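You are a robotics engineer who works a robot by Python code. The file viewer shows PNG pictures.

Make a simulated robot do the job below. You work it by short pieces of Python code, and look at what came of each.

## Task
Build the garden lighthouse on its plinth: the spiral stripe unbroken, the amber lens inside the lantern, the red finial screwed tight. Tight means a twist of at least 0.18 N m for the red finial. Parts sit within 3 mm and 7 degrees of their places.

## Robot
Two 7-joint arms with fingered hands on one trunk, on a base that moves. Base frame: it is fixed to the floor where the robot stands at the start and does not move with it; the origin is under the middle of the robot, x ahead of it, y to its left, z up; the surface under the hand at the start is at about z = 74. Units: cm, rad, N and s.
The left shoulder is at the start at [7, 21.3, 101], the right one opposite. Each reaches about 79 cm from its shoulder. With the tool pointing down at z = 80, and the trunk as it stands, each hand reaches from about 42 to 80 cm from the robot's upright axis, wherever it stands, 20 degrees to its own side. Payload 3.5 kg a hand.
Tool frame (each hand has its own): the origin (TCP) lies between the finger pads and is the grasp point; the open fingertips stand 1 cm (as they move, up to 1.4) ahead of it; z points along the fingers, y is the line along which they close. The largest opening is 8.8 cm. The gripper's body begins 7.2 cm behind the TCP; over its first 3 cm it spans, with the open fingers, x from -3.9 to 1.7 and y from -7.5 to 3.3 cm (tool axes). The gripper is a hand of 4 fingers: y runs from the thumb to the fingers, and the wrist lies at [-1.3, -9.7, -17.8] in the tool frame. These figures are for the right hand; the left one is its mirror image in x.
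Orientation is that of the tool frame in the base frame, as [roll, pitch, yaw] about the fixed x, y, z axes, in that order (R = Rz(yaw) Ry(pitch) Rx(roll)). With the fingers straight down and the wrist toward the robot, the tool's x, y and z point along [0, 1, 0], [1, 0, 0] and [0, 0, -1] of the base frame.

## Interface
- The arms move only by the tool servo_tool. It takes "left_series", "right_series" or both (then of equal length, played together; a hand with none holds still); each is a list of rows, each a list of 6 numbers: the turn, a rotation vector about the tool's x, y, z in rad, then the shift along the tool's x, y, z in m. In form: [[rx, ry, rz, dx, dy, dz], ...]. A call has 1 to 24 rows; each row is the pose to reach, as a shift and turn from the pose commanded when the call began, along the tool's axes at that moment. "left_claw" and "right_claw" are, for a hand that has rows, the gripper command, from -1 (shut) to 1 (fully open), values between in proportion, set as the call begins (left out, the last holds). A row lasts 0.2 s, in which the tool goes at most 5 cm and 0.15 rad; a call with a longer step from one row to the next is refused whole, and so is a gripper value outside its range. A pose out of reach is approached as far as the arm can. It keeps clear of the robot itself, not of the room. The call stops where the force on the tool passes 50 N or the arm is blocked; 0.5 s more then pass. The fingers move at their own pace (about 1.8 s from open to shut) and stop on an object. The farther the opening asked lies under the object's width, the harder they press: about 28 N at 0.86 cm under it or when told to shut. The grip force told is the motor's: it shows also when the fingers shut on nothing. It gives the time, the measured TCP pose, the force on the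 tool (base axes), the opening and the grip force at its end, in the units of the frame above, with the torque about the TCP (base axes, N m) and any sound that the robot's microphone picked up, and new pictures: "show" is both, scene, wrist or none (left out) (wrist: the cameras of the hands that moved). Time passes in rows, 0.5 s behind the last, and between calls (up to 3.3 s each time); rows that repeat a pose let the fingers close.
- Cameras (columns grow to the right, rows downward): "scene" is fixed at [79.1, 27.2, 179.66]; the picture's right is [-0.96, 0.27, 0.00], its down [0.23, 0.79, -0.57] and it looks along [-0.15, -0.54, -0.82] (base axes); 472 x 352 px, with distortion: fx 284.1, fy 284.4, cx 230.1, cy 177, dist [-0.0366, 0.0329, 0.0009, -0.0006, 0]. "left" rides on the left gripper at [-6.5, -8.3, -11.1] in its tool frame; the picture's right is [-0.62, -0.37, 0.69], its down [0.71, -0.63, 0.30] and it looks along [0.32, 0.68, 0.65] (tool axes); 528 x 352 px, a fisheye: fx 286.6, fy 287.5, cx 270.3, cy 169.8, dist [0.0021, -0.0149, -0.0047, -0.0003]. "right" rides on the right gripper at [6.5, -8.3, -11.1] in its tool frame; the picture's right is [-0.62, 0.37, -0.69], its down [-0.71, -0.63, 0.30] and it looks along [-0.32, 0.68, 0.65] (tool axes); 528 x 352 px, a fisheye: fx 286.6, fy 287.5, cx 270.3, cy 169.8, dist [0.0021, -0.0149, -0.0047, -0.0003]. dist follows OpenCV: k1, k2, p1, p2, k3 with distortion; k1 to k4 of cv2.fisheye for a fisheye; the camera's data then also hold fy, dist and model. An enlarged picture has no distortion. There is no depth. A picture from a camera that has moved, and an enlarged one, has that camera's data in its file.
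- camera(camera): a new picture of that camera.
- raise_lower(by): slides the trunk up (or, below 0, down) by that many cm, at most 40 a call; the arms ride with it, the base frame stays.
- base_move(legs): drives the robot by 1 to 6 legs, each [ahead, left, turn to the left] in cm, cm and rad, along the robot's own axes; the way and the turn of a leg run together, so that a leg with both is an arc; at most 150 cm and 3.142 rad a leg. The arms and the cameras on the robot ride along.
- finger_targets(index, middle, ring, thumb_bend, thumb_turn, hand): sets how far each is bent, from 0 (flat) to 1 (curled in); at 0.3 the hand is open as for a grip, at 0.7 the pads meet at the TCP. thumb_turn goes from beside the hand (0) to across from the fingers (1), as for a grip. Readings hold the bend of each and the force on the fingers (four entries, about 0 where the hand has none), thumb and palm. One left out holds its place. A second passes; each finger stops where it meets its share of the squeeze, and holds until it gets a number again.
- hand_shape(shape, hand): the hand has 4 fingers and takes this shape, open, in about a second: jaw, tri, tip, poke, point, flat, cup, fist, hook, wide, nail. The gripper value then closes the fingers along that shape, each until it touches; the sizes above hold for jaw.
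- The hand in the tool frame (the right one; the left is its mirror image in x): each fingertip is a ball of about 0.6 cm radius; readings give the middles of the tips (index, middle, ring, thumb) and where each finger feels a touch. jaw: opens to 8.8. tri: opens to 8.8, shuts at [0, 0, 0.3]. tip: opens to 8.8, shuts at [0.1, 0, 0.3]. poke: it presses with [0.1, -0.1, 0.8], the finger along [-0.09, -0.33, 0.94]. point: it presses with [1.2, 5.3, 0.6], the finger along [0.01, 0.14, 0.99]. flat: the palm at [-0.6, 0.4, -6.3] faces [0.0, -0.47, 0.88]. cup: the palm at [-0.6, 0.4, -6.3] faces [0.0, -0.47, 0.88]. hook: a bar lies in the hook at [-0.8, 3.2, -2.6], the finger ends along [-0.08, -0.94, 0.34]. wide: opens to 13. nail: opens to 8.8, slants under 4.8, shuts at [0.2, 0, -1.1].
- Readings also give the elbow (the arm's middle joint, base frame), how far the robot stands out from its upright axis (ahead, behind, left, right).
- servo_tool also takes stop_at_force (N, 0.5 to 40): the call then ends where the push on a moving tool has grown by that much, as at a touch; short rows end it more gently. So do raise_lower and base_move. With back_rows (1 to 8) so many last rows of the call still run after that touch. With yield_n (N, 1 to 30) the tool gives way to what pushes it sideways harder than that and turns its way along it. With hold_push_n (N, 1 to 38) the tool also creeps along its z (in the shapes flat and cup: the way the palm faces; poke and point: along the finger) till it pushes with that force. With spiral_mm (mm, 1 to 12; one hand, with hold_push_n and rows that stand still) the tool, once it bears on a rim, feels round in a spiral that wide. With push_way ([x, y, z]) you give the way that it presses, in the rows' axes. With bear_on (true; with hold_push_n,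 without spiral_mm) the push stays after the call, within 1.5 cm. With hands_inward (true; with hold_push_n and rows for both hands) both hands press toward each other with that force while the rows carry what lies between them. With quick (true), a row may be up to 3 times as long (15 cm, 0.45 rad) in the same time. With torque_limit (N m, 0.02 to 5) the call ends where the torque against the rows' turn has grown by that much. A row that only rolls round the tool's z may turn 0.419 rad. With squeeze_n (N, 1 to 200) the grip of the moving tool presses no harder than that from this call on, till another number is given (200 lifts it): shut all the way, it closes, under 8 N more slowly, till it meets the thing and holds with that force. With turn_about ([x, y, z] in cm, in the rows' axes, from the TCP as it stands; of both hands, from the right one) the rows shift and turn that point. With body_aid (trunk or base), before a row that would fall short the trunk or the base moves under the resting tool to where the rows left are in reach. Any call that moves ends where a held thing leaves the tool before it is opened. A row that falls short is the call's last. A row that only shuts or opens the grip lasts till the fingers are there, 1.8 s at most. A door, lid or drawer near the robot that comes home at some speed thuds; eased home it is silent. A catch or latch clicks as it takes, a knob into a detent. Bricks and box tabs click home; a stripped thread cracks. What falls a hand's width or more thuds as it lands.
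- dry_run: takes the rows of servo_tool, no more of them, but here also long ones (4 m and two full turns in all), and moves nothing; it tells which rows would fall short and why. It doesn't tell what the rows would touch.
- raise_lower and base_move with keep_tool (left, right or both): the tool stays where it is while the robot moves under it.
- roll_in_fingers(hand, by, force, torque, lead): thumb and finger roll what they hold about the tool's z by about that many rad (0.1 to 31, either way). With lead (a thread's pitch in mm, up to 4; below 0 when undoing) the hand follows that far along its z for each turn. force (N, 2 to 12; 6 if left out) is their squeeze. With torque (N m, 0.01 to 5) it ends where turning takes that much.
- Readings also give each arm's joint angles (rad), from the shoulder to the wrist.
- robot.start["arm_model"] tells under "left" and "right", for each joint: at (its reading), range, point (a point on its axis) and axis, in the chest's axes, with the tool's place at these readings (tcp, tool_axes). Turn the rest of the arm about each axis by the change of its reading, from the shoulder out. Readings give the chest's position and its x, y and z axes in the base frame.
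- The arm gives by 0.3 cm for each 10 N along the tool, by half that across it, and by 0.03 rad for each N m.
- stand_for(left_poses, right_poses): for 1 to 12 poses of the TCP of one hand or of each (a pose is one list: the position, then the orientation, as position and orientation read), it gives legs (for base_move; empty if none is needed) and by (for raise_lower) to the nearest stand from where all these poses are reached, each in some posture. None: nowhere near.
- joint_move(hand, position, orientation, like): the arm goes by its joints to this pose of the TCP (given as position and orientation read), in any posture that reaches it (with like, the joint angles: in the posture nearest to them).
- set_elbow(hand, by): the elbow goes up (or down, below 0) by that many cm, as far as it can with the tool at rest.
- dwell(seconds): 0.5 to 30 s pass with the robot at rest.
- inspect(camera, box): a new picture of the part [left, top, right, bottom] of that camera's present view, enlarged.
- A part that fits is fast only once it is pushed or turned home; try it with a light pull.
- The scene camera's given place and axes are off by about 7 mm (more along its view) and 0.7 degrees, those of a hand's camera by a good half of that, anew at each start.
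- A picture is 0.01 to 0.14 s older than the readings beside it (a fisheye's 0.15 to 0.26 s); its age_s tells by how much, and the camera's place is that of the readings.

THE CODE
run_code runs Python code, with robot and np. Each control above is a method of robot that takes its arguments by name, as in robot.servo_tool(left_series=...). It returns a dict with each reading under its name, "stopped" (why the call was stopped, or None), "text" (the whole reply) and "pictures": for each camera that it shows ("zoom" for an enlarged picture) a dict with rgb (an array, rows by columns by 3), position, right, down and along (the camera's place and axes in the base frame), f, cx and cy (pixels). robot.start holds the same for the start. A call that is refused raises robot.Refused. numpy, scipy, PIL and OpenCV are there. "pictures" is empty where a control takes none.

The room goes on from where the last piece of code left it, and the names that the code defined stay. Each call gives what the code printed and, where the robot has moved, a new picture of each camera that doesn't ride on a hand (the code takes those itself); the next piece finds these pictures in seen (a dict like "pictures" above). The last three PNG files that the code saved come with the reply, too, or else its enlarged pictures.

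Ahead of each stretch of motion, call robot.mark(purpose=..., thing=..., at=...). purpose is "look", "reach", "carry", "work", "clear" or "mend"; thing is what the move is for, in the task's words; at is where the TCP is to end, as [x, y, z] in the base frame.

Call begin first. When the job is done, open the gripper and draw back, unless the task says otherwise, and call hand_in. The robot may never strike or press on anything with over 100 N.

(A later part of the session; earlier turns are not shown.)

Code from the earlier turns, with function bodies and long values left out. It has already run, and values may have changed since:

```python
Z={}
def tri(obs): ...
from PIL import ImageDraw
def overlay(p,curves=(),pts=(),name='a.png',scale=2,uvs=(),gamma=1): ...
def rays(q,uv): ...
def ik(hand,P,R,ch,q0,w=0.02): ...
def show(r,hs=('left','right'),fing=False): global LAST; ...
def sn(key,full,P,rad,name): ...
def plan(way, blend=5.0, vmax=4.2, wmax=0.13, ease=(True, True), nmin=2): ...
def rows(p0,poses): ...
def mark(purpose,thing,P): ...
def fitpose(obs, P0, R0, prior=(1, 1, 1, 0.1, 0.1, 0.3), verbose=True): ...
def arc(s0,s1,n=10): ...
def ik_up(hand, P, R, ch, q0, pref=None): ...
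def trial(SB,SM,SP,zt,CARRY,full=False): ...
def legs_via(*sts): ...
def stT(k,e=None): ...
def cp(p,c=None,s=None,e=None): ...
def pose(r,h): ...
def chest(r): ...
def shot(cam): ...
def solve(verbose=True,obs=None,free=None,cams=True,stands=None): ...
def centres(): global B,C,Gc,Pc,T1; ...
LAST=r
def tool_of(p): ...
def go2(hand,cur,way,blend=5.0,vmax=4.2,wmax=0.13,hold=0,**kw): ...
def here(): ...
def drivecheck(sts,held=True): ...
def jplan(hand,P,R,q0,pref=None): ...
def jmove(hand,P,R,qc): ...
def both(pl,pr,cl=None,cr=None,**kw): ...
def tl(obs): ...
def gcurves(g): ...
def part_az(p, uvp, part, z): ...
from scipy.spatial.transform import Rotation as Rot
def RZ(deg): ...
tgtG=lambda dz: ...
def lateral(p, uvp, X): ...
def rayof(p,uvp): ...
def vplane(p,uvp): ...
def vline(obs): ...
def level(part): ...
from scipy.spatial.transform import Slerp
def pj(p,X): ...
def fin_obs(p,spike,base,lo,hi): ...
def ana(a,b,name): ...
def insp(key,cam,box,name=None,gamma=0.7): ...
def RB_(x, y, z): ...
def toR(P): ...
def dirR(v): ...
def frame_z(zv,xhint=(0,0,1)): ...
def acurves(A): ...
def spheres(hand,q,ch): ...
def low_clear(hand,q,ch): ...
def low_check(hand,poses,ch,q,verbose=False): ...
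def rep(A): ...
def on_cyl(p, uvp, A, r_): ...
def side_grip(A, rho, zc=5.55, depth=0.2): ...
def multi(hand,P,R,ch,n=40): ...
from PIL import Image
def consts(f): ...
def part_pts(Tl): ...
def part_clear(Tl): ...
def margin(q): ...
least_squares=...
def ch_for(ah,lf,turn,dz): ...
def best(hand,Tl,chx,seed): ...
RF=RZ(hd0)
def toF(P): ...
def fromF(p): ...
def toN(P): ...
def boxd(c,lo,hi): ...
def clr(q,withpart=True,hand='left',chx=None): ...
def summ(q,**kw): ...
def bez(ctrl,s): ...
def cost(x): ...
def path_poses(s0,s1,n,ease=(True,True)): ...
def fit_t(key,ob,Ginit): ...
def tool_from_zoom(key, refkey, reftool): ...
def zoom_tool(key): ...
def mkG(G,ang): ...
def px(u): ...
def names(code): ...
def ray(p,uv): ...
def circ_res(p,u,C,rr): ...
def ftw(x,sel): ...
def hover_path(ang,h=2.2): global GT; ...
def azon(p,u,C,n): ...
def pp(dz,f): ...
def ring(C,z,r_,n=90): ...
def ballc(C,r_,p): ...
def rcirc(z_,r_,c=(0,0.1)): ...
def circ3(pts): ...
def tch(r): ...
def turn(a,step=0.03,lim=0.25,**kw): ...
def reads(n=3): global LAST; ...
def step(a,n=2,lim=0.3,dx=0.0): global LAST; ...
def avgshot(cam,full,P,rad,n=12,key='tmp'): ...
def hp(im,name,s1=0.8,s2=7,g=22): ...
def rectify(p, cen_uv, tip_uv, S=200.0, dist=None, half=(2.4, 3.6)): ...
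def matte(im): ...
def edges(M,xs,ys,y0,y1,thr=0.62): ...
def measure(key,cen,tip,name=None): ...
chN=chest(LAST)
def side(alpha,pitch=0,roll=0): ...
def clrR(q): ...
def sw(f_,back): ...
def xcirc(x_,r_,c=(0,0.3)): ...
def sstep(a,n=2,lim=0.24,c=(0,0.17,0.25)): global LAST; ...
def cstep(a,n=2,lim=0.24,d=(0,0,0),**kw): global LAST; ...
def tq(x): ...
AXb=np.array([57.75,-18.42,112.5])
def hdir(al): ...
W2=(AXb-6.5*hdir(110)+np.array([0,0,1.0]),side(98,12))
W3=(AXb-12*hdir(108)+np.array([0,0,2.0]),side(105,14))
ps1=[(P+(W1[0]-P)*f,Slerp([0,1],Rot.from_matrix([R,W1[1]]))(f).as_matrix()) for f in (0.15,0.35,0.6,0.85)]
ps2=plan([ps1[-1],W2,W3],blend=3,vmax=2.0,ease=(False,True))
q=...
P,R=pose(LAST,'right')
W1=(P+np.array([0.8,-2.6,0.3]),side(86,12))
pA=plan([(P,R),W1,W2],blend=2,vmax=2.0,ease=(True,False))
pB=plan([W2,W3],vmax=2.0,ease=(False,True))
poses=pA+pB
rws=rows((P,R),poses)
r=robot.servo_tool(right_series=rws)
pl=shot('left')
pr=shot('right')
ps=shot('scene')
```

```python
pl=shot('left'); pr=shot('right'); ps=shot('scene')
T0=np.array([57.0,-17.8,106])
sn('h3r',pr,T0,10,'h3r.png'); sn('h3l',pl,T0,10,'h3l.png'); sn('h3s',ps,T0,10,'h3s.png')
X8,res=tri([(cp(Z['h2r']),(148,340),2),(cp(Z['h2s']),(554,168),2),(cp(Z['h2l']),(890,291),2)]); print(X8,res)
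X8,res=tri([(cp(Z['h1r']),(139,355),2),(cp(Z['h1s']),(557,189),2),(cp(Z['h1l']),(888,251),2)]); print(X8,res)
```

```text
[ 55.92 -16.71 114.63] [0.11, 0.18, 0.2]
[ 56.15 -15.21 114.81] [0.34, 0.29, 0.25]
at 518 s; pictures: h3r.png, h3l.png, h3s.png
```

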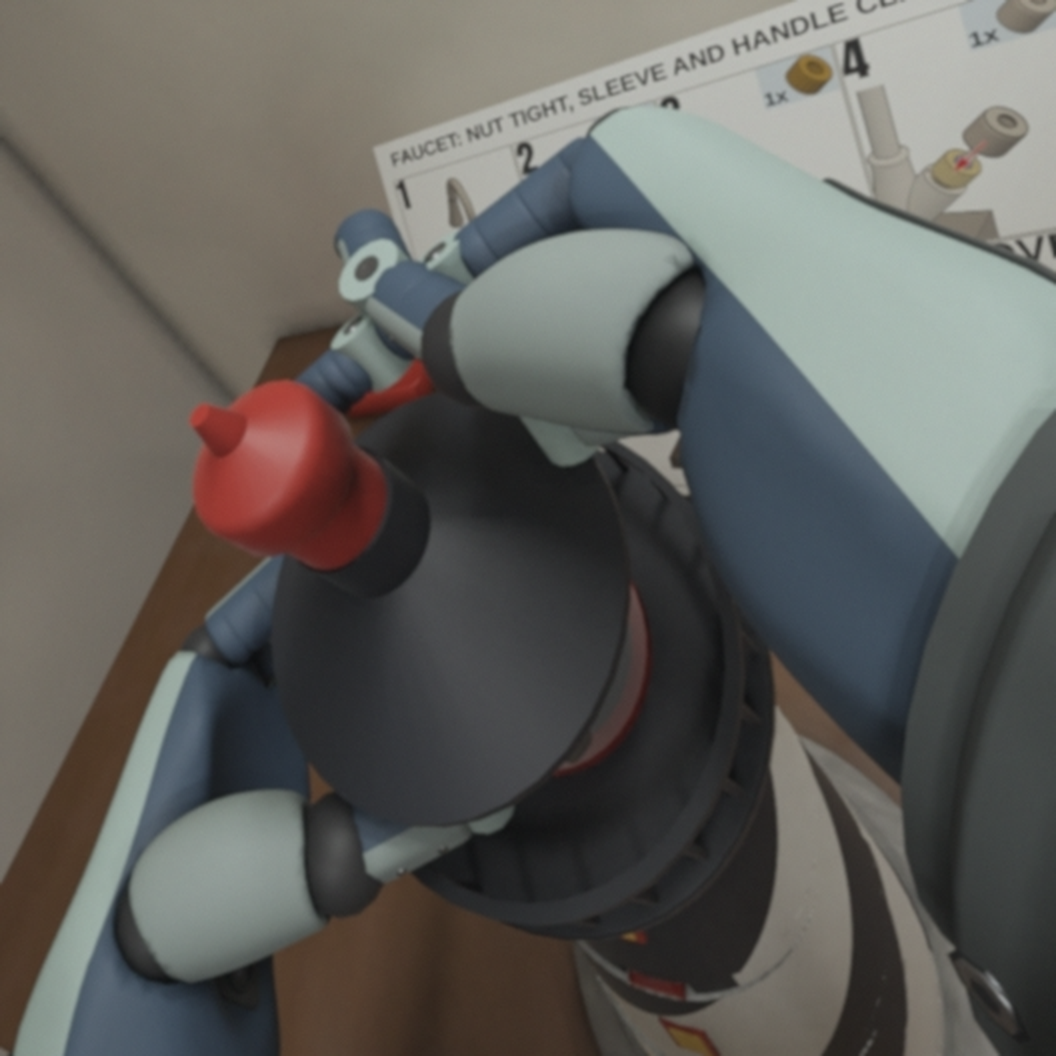

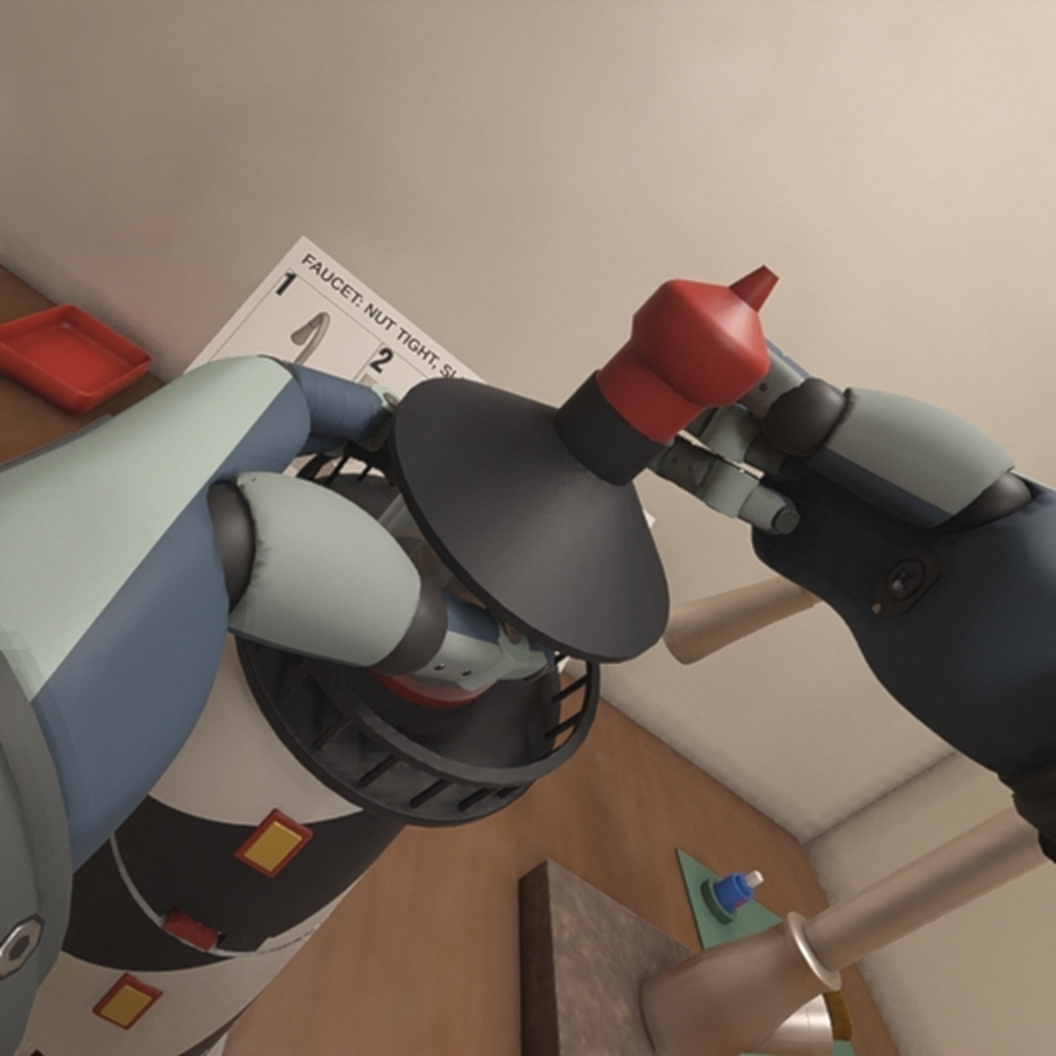

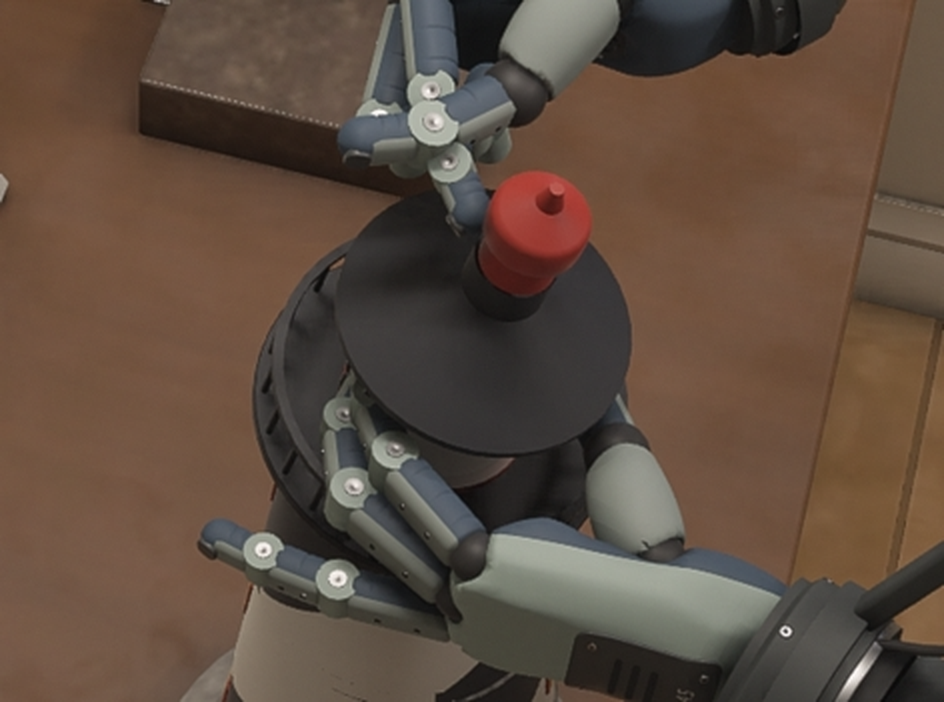

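```python
Xs,res=tri([(cp(Z['h3r']),(203,415),2),(cp(Z['h3s']),(556,190),2),(cp(Z['h3l']),(770,271),2)]); print(Xs,res)
S0_=np.array([57.9,-18.4,100.0]); n0=(Xs-S0_)/np.linalg.norm(Xs-S0_)
R0=Rot.align_vectors([n0],[[0,0,1]])[0].as_matrix()
ob=[('p',Z['h3r'],(203,415),(0,0,14.6)),('p',Z['h3s'],(556,190),(0,0,14.6)),('p',Z['h3l'],(770,271),(0,0,14.6)),
('c',Z['h3s'],[(600,412),(520,454),(420,433),(365,385)],(7.3,4.28)),('c',Z['h3s'],[(355,245),(400,203),(615,280),(631,330)],(7.62,4.28)),
('c',Z['h3s'],[(253,390),(262,445),(290,500)],(1.5,5.43)),
('c',Z['h3l'],[(240,660),(275,735),(340,795),(420,826),(480,818)],(1.42,5.43)),('c',Z['h3l'],[(397,470),(450,572),(520,632),(600,662)],(7.3,4.28)),
('c',Z['h3r'],[(430,892),(500,925),(570,940),(660,912),(740,830),(775,720)],(1.42,5.43)),('c',Z['h3r'],[(310,760),(400,822),(500,815),(600,710),(633,590)],(7.3,4.28))]
A=fitpose(ob,Xs-14.6*n0,R0); print(A[0],A[1][:,2],np.degrees(np.arccos(A[1][2,2])))
overlay(Z['h3r'],acurves(A),name='o1.png'); overlay(Z['h3l'],acurves(A),name='o2.png'); overlay(Z['h3s'],acurves(A),name='o3.png');
```

```text
[ 55.84 -16.7  114.71] [0.1, 0.08, 0.13]
fit [ 58.74  15.57 100.35] axis [-0.18  0.02  0.98] az 63.0 sd [0.02 0.03 0.02 0.03 0.02 0.2 ] rms [2.6, 2.0, 0.6, 5.0, 2.4, 2.0, 8.3, 4.8, 7.1, 4.3]
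[ 57.89 -18.48 100.35] [-0.14  0.12  0.98] 10.634483119999707
at 518 s; pictures: o1.png, o2.png, o3.png
```

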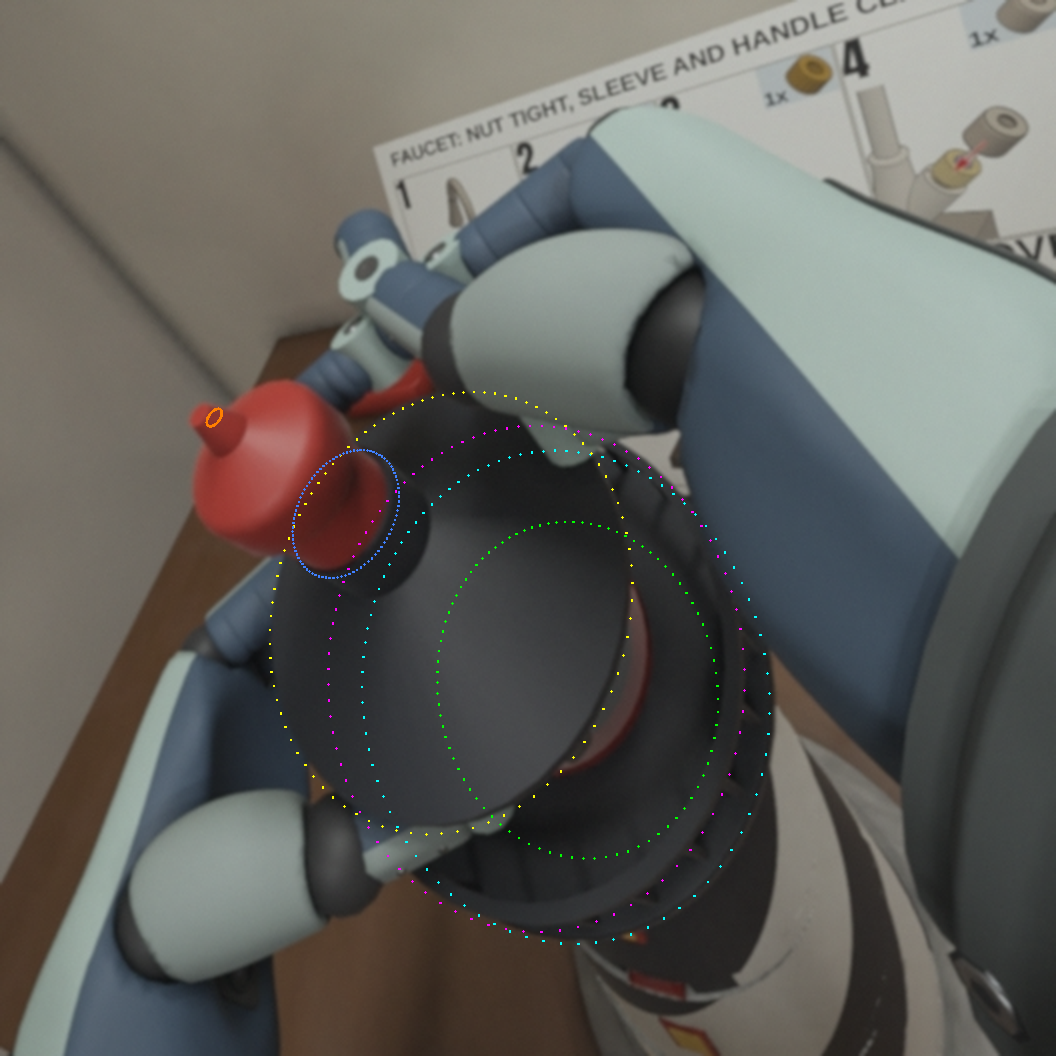

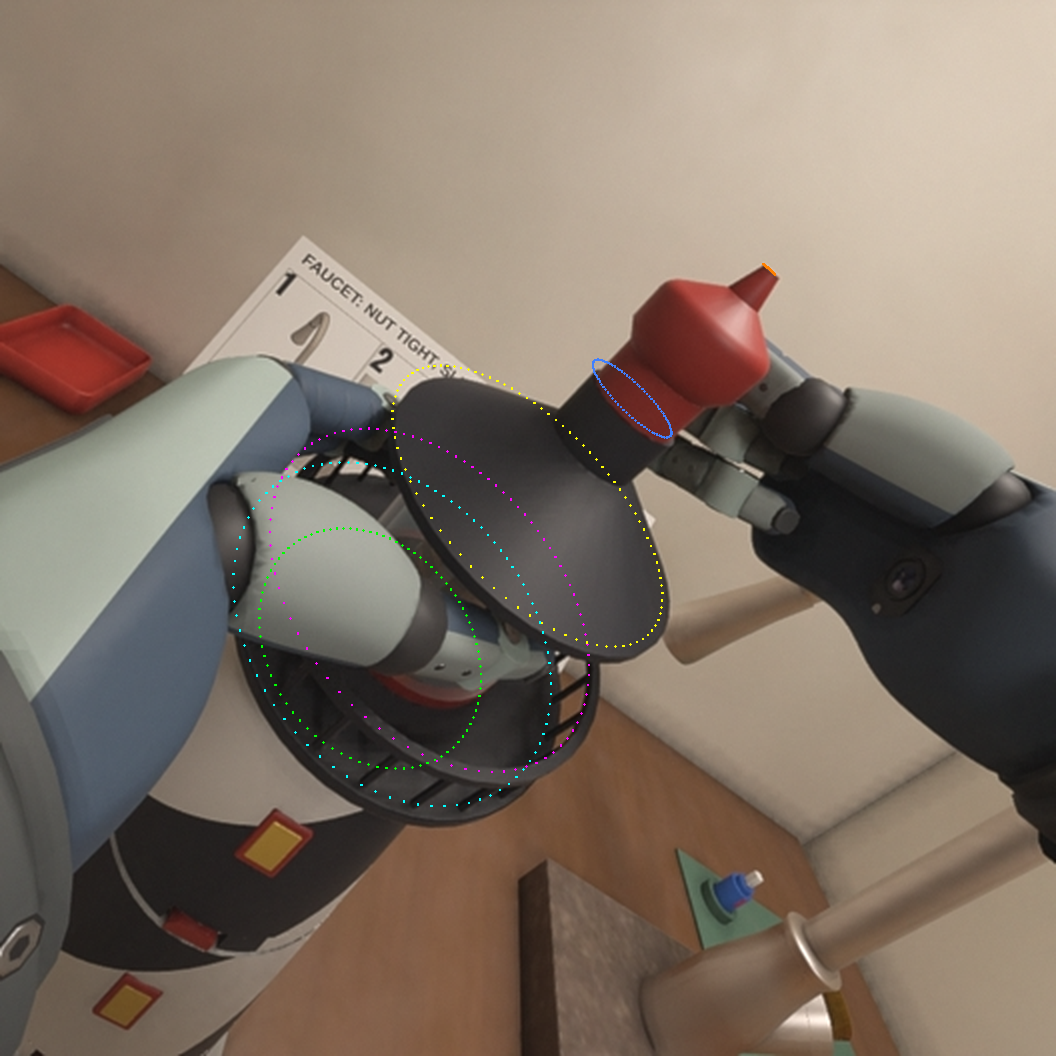

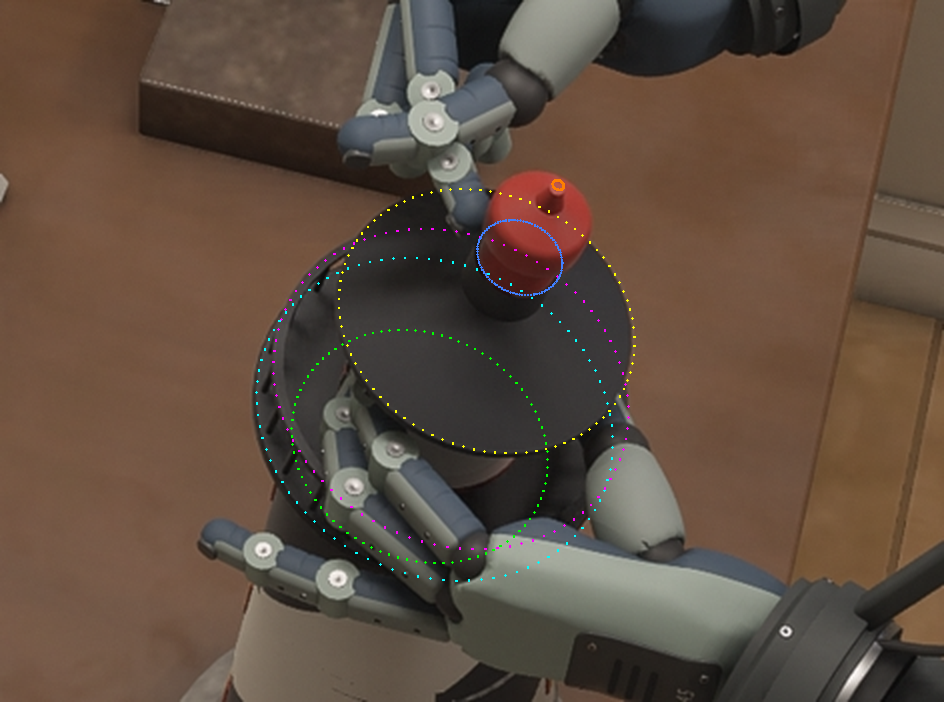

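```python
P,R=pose(LAST,'right')
W1=(P+np.array([0.5,-2.0,0.3]),side(90,12))
poses=plan([(P,R),W1,W2,W3],blend=2,vmax=1.6,ease=(True,True))
rws=rows((P,R),poses); print(len(rws))
mark('clear','red finial',poses[-1][0])
r=robot.servo_tool(right_series=rws); show(r,('left','right'),True)
pl=shot('left'); pr=shot('right'); ps=shot('scene')
T0=np.array([57.5,-18.2,104])
sn('h4r',pr,T0,12,'h4r.png'); sn('h4l',pl,T0,12,'h4l.png'); sn('h4s',ps,T0,12,'h4s.png')
```

```text
11
t 520.9 stopped: None base [ 9.39 15.9 ] 14.6 chest z 119.42 {}
  left uv [ 57.72  15.84 105.32] hd 33.5 z [ 0.55 -0.83  0.  ] F [0.0, 0.9, -2.3] M [0.0, 0.01, 0.0] w 4.19 grip 11.0 q [0.651, 0.325, 1.758, 2.051, -0.74, 0.682, -1.237] elb [26.81 49.19 96.64]
   tips [[-0.45, 3.17, 0.35], [0.71, 3.14, 0.41], [2.7, 8.25, -1.98], [0.16, -2.53, 0.55]] bend [0.46, 0.46, 0.0, 0.36, 1.0] ff [5.0, 6.3, 0.0, 0.1, 11.3, 0.1] {'left_touch': [[-0.39, 3.12, 0.45], [0.71, 3.21, 0.48], None, [0.1, -2.39, 0.51]]}
  right uv [ 62.31   4.19 114.58] hd 14.8 z [-0.25  0.94 -0.24] F [-0.2, 0.2, 0.0] M [0.0, 0.02, 0.04] w 0.0 grip 27.5 q [2.663, 0.81, -0.384, 1.904, -1.026, -0.356, 0.173] elb [ 38.25 -21.85 135.74]
   tips [[0.33, -0.79, -0.21], [-0.7, -0.36, -4.92], [-2.04, -0.45, -5.36], [1.37, 1.28, -0.52]] bend [0.74, 1.0, 1.0, 0.88, 0.99] ff [0.0, 0.1, 0.1, 0.1, 0.1, 0.0] {}
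at 521 s; pictures: scene, h4r.png, h4l.png, h4s.png
```

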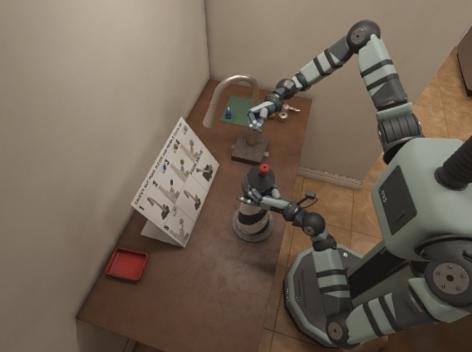

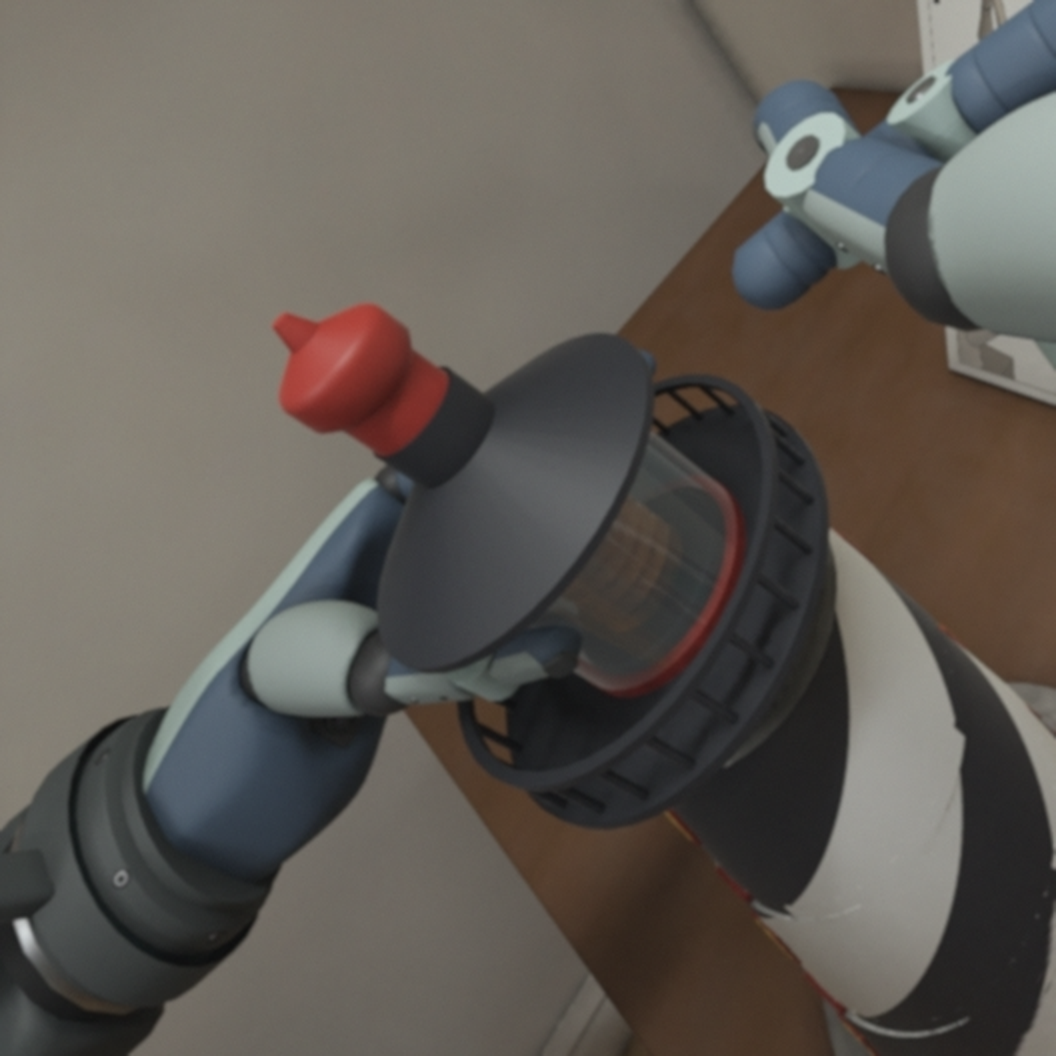

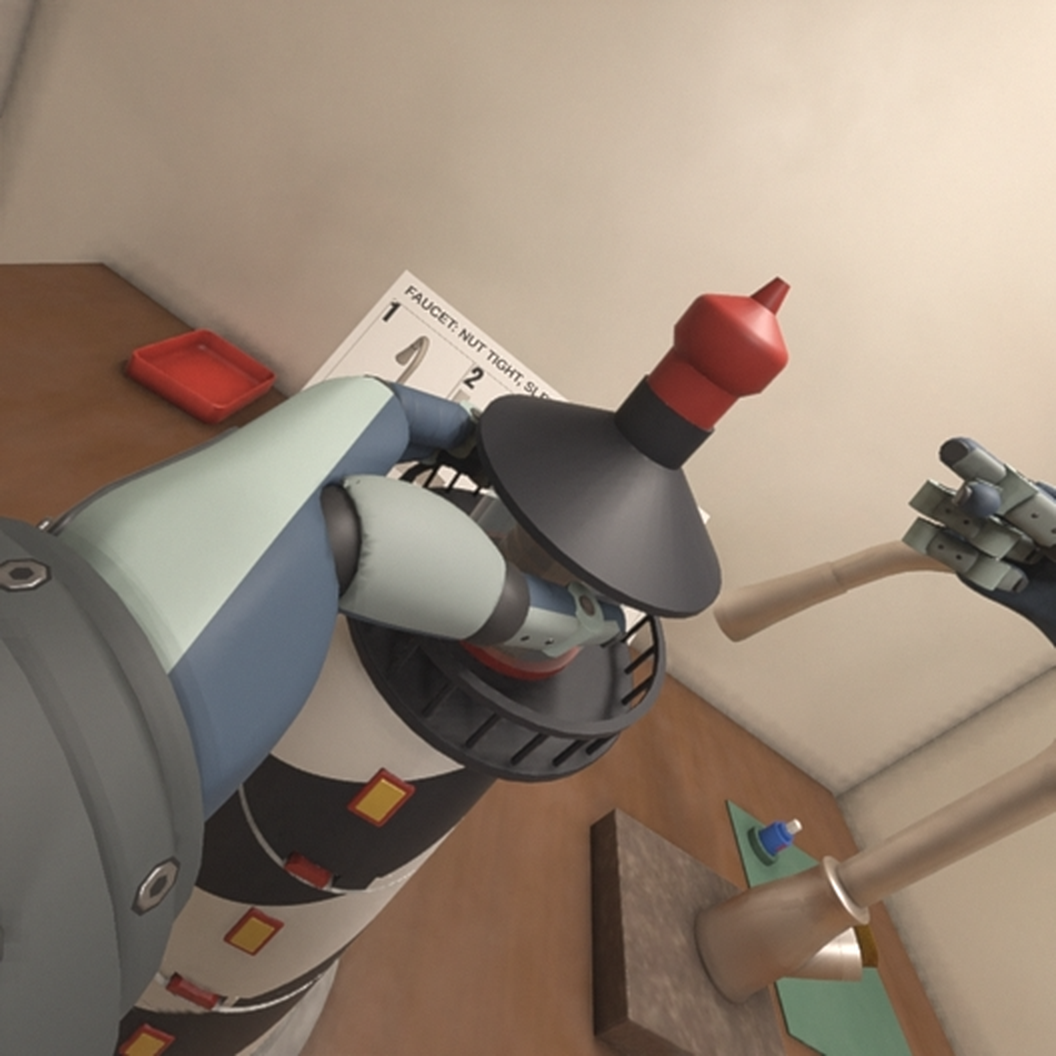

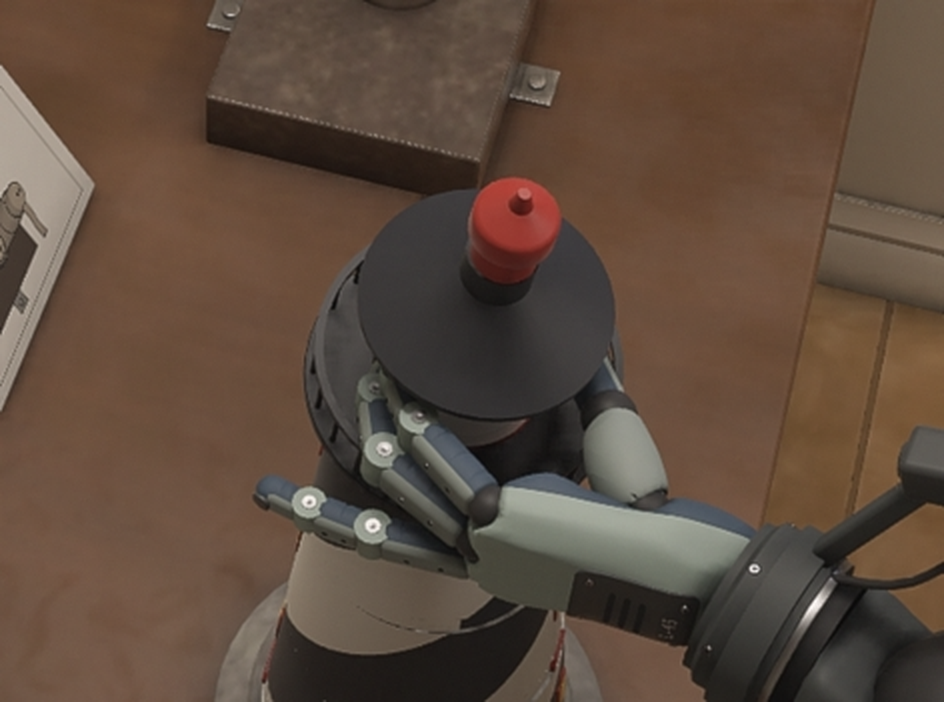

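```python
Xs,res=tri([(cp(Z['h4r']),(279,321),2),(cp(Z['h4s']),(524,195),2),(cp(Z['h4l']),(783,281),2)]); print(Xs,res)
S0_=np.array([57.8,-18.4,100.0]); n0=(Xs-S0_)/np.linalg.norm(Xs-S0_)
R0=Rot.align_vectors([n0],[[0,0,1]])[0].as_matrix()
ob=[('p',Z['h4r'],(279,321),(0,0,14.6)),('p',Z['h4s'],(524,195),(0,0,14.6)),('p',Z['h4l'],(783,281),(0,0,14.6)),
('c',Z['h4s'],[(590,378),(520,418),(440,410),(380,362)],(7.3,4.28)),('c',Z['h4s'],[(370,247),(420,201),(590,244),(614,300)],(7.62,4.28)),
('c',Z['h4s'],[(304,370),(315,425),(340,467)],(1.5,5.43)),
('c',Z['h4l'],[(350,625),(380,697),(440,753),(520,781),(570,774)],(1.42,5.43)),('c',Z['h4l'],[(480,455),(530,535),(600,592),(680,617)],(7.3,4.28)),
('c',Z['h4r'],[(540,805),(600,828),(670,808),(770,700),(828,560),(822,475)],(1.42,5.43)),('c',Z['h4r'],[(430,670),(500,650),(600,545),(652,420)],(7.3,4.28))]
A=fitpose(ob,Xs-14.6*n0,R0); print(A[0],A[1][:,2],np.degrees(np.arccos(A[1][2,2])))
overlay(Z['h4r'],acurves(A),name='o1.png')
sn('h5r',pr,np.array([57.7,-18.4,97]),6,'h5r.png'); sn('h5l',pl,np.array([57.7,-18.4,90]),9,'h5l.png');
```

```text
[ 57.08 -16.78 114.84] [0.07, 0.09, 0.1]
fit [ 58.58  15.29 100.34] axis [-0.1   0.09  0.99] az 27.6 sd [0.02 0.03 0.01 0.01 0.03 0.24] rms [1.2, 0.8, 1.7, 3.3, 1.7, 0.8, 6.6, 3.9, 3.3, 4.0]
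[ 57.6  -18.63 100.34] [-0.04  0.13  0.99] 7.64053475865838
at 521 s; pictures: o1.png, h5r.png, h5l.png
```

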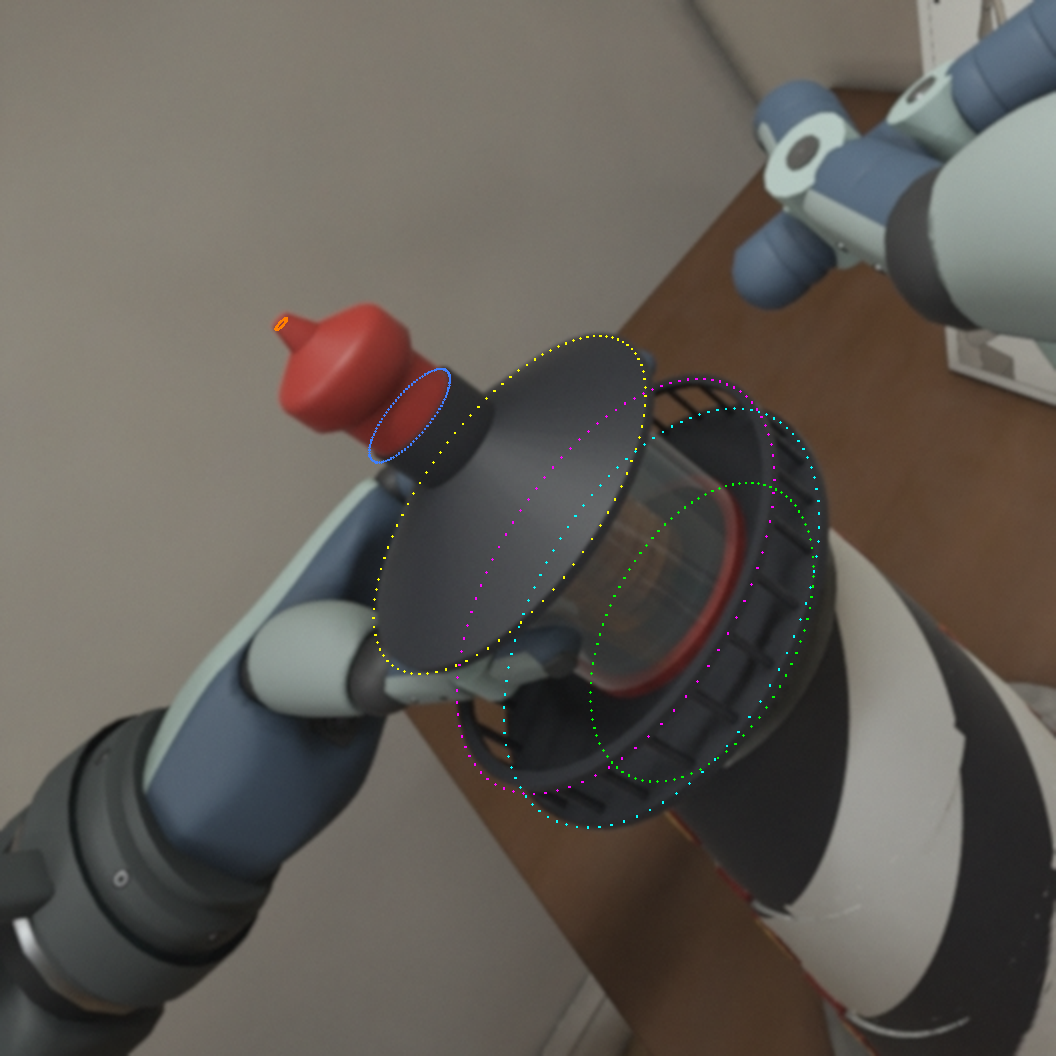

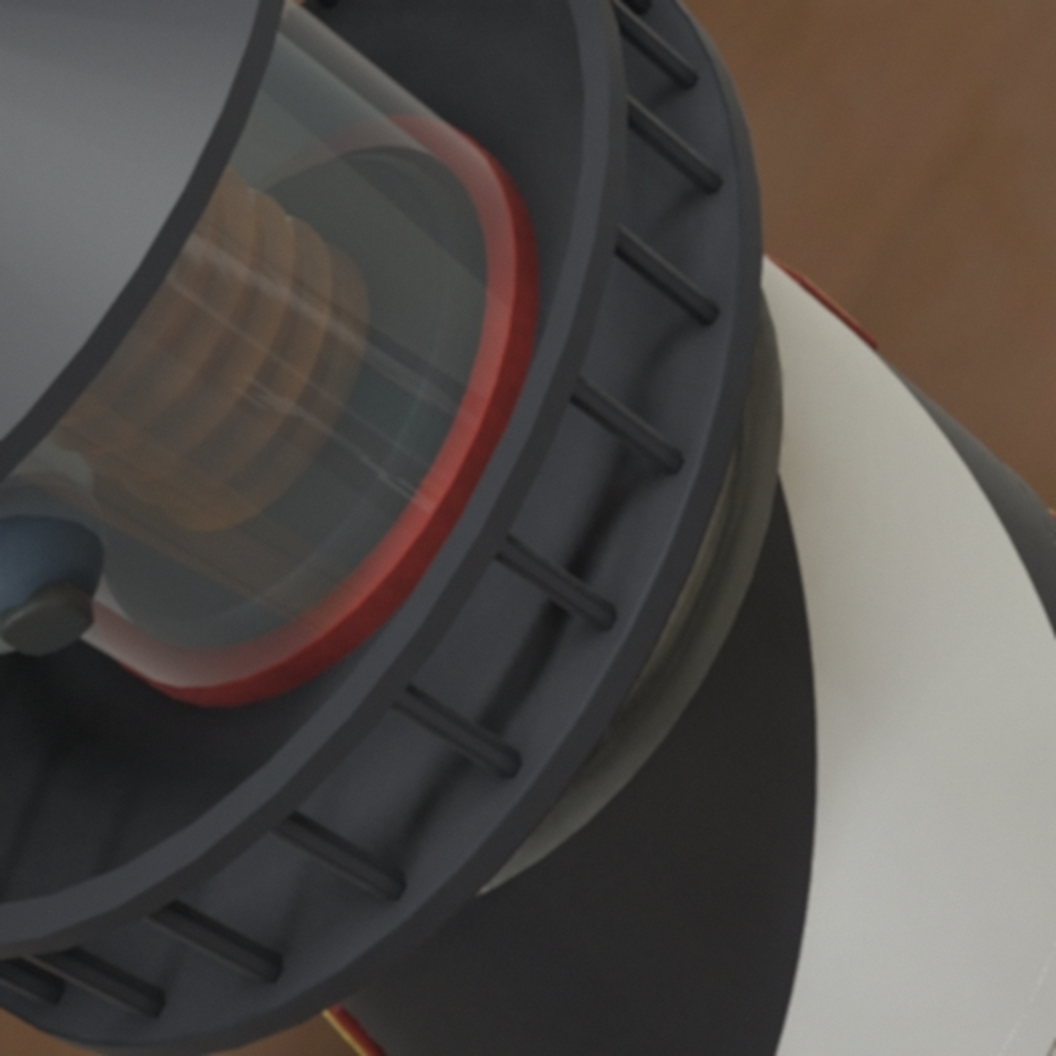

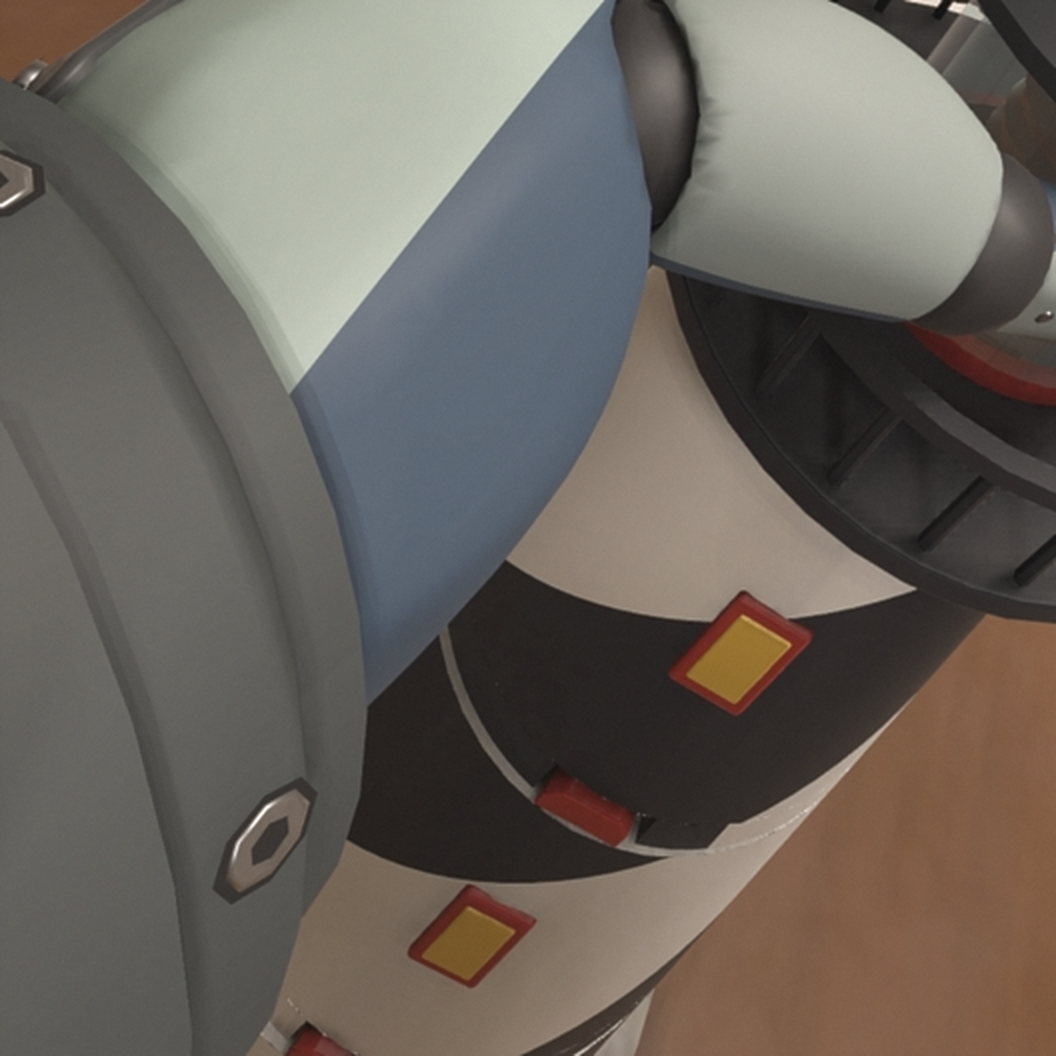

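```python
def mont(keys,name,w=520):
    ims=[Image.fromarray(np.asarray(Z[k]['rgb']).astype('uint8')) for k in keys]
    ims=[i.resize((w,int(i.height*w/i.width)),Image.LANCZOS) for i in ims]
    n=3; rows_=(len(ims)+n-1)//n
    M=Image.new('RGB',(w*n,w*rows_))
    for j,(i,k) in enumerate(zip(ims,keys)):
        ImageDraw.Draw(i).text((5,5),k,fill='#00ff00'); M.paste(i,((j%n)*w,(j//n)*w))
    M.save(name)
mont(['t_l','t_r','i1r','i1rr','j1r','k1r'],'m1.png'); mont(['k1l','m1r','m1l','m2r','n1r','n2r'],'m2.png')
```

```text
at 521 s; pictures: m1.png, m2.png
```

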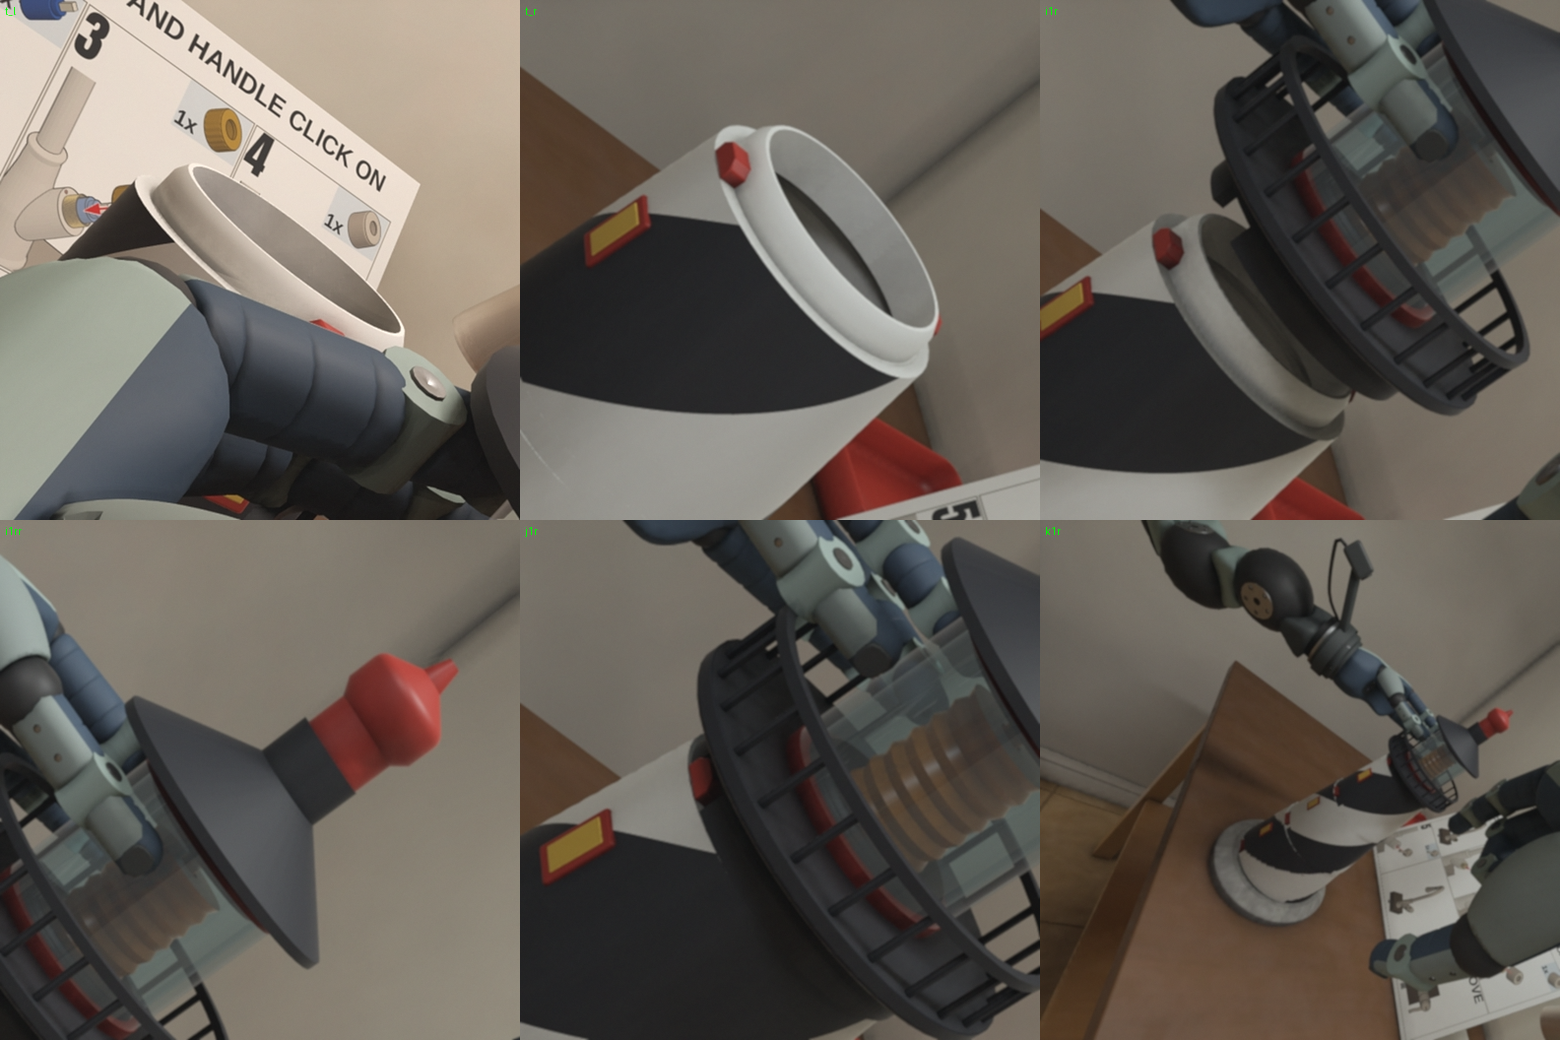

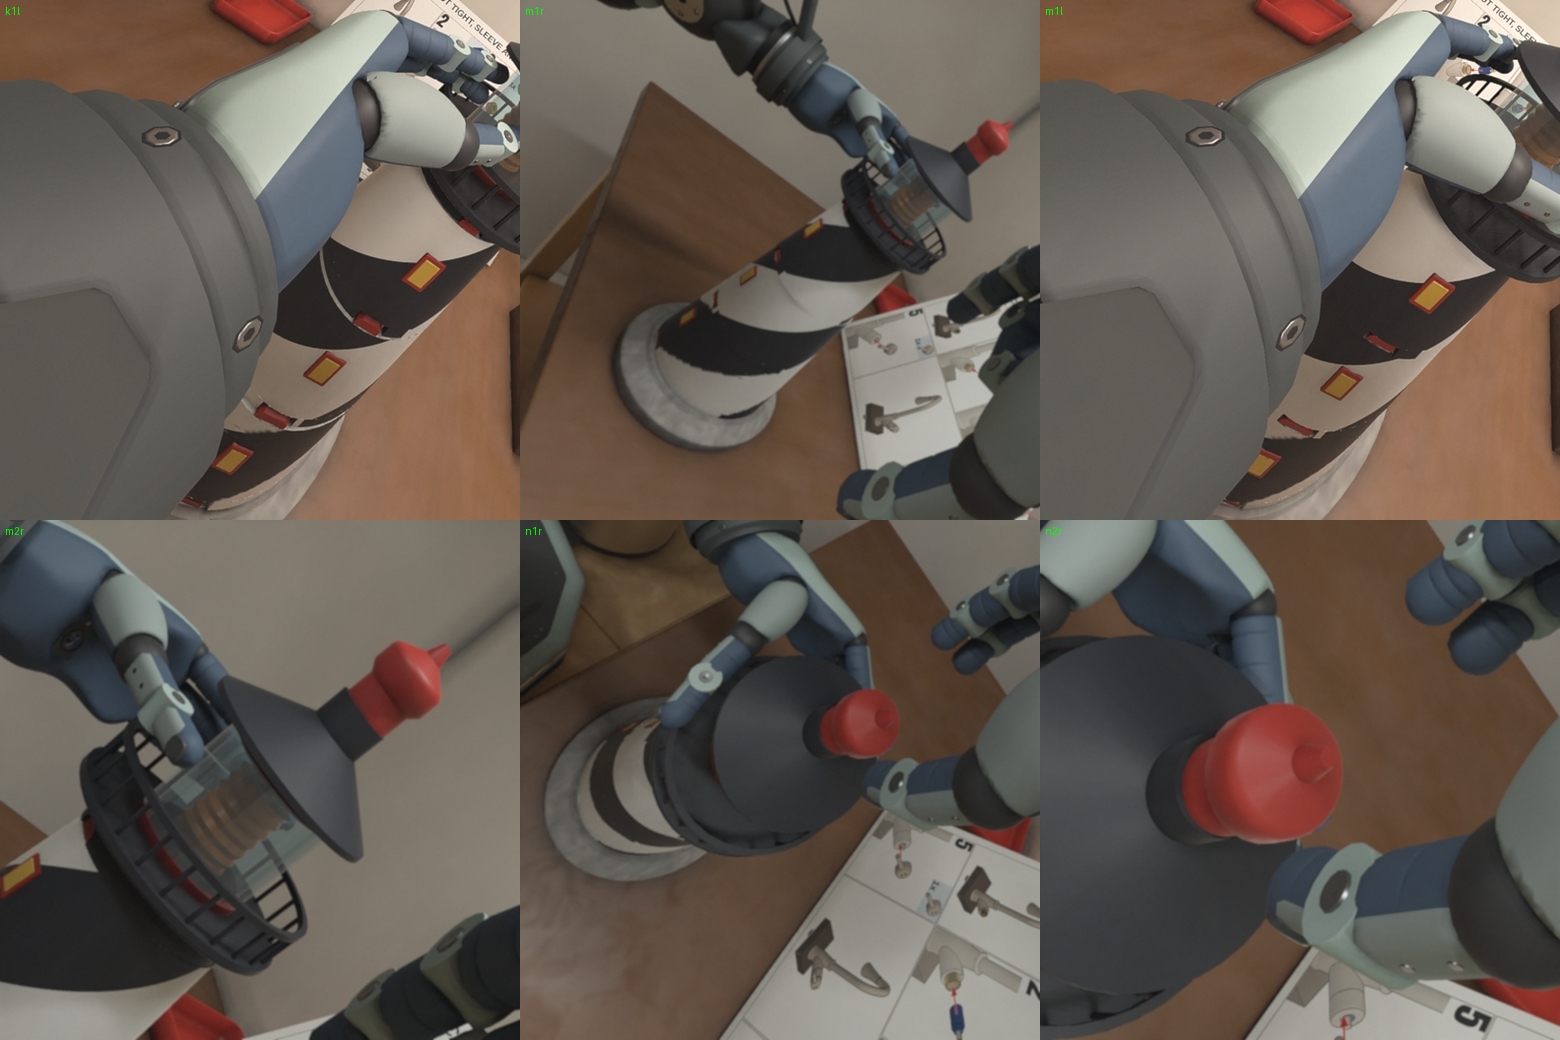

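```python
def sil_res(q,u,P,n,r0,r1,h):
    # distance of rays from a cone frustum (axis P+t n, radius r0..r1 over 0..h)
    out=[]
    for d_ in rays(q,px(u)):
        o=q['position']; ts=np.linspace(-2,h+2,200); C=P+ts[:,None]*n; rr=r0+(r1-r0)*ts/h
        # signed gap: min over heights of (distance in the ring plane - radius)
        lam=((C-o)@n)/(d_@n); X=o+lam[:,None]*d_; g=np.linalg.norm(X-C,axis=1)-rr
        out.append(g.min())
    return np.array(out)
seat_pts=[(482,892),(560,840),(650,755),(715,660),(760,550),(782,430),(778,340)]
q5=cp(Z['h5r'])
for zz in (99.35,99.45,99.6):
    s=least_squares(lambda x: circ_res(q5,px(seat_pts),(x[0],x[1],zz),3.98),[57.7,-18.4]); print(zz,s.x,np.abs(s.fun).max().round(3))
print(q5['position'],cp(Z['h5l'])['position'])
# top from the right camera only
A_r=fitpose([o for o in ob if o[1] is Z['h4r']]+[('c',Z['h5r'],[(330,1005),(480,893),(620,715),(720,500),(763,270),(735,110)],(1.42,5.43))],A[0],A[1]); print(A_r[0],A_r[1][:,2])
# t3 flanks in left and scene
print(pose(LAST,'left'),tool_of(pl))
```

```text
99.35 [ 57.99 -18.53] 0.015
99.45 [ 57.94 -18.58] 0.015
99.6 [ 57.87 -18.67] 0.016
[ 44.25 -36.12 123.65] [ 48.21  -6.32 112.19]
fit [ 58.64  15.27 100.48] axis [-0.1   0.08  0.99] az 28.1 sd [0.03 0.03 0.07 0.01 0.03 0.26] rms [0.9, 1.8, 2.1, 1.2]
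[ 57.64 -18.68 100.48] [-0.04  0.12  0.99]
(array([ 57.18, -17.7 , 105.32]), array([[-0.01,  1.  ,  0.02],
       [-0.  ,  0.02, -1.  ],
       [-1.  , -0.01,  0.  ]])) (array([ 56.97, -17.81, 105.4 ]), array([[-0.  ,  1.  ,  0.02],
       [-0.01,  0.02, -1.  ],
       [-1.  , -0.  ,  0.01]]))
at 521 s; pictures: none, as the robot has not moved
```

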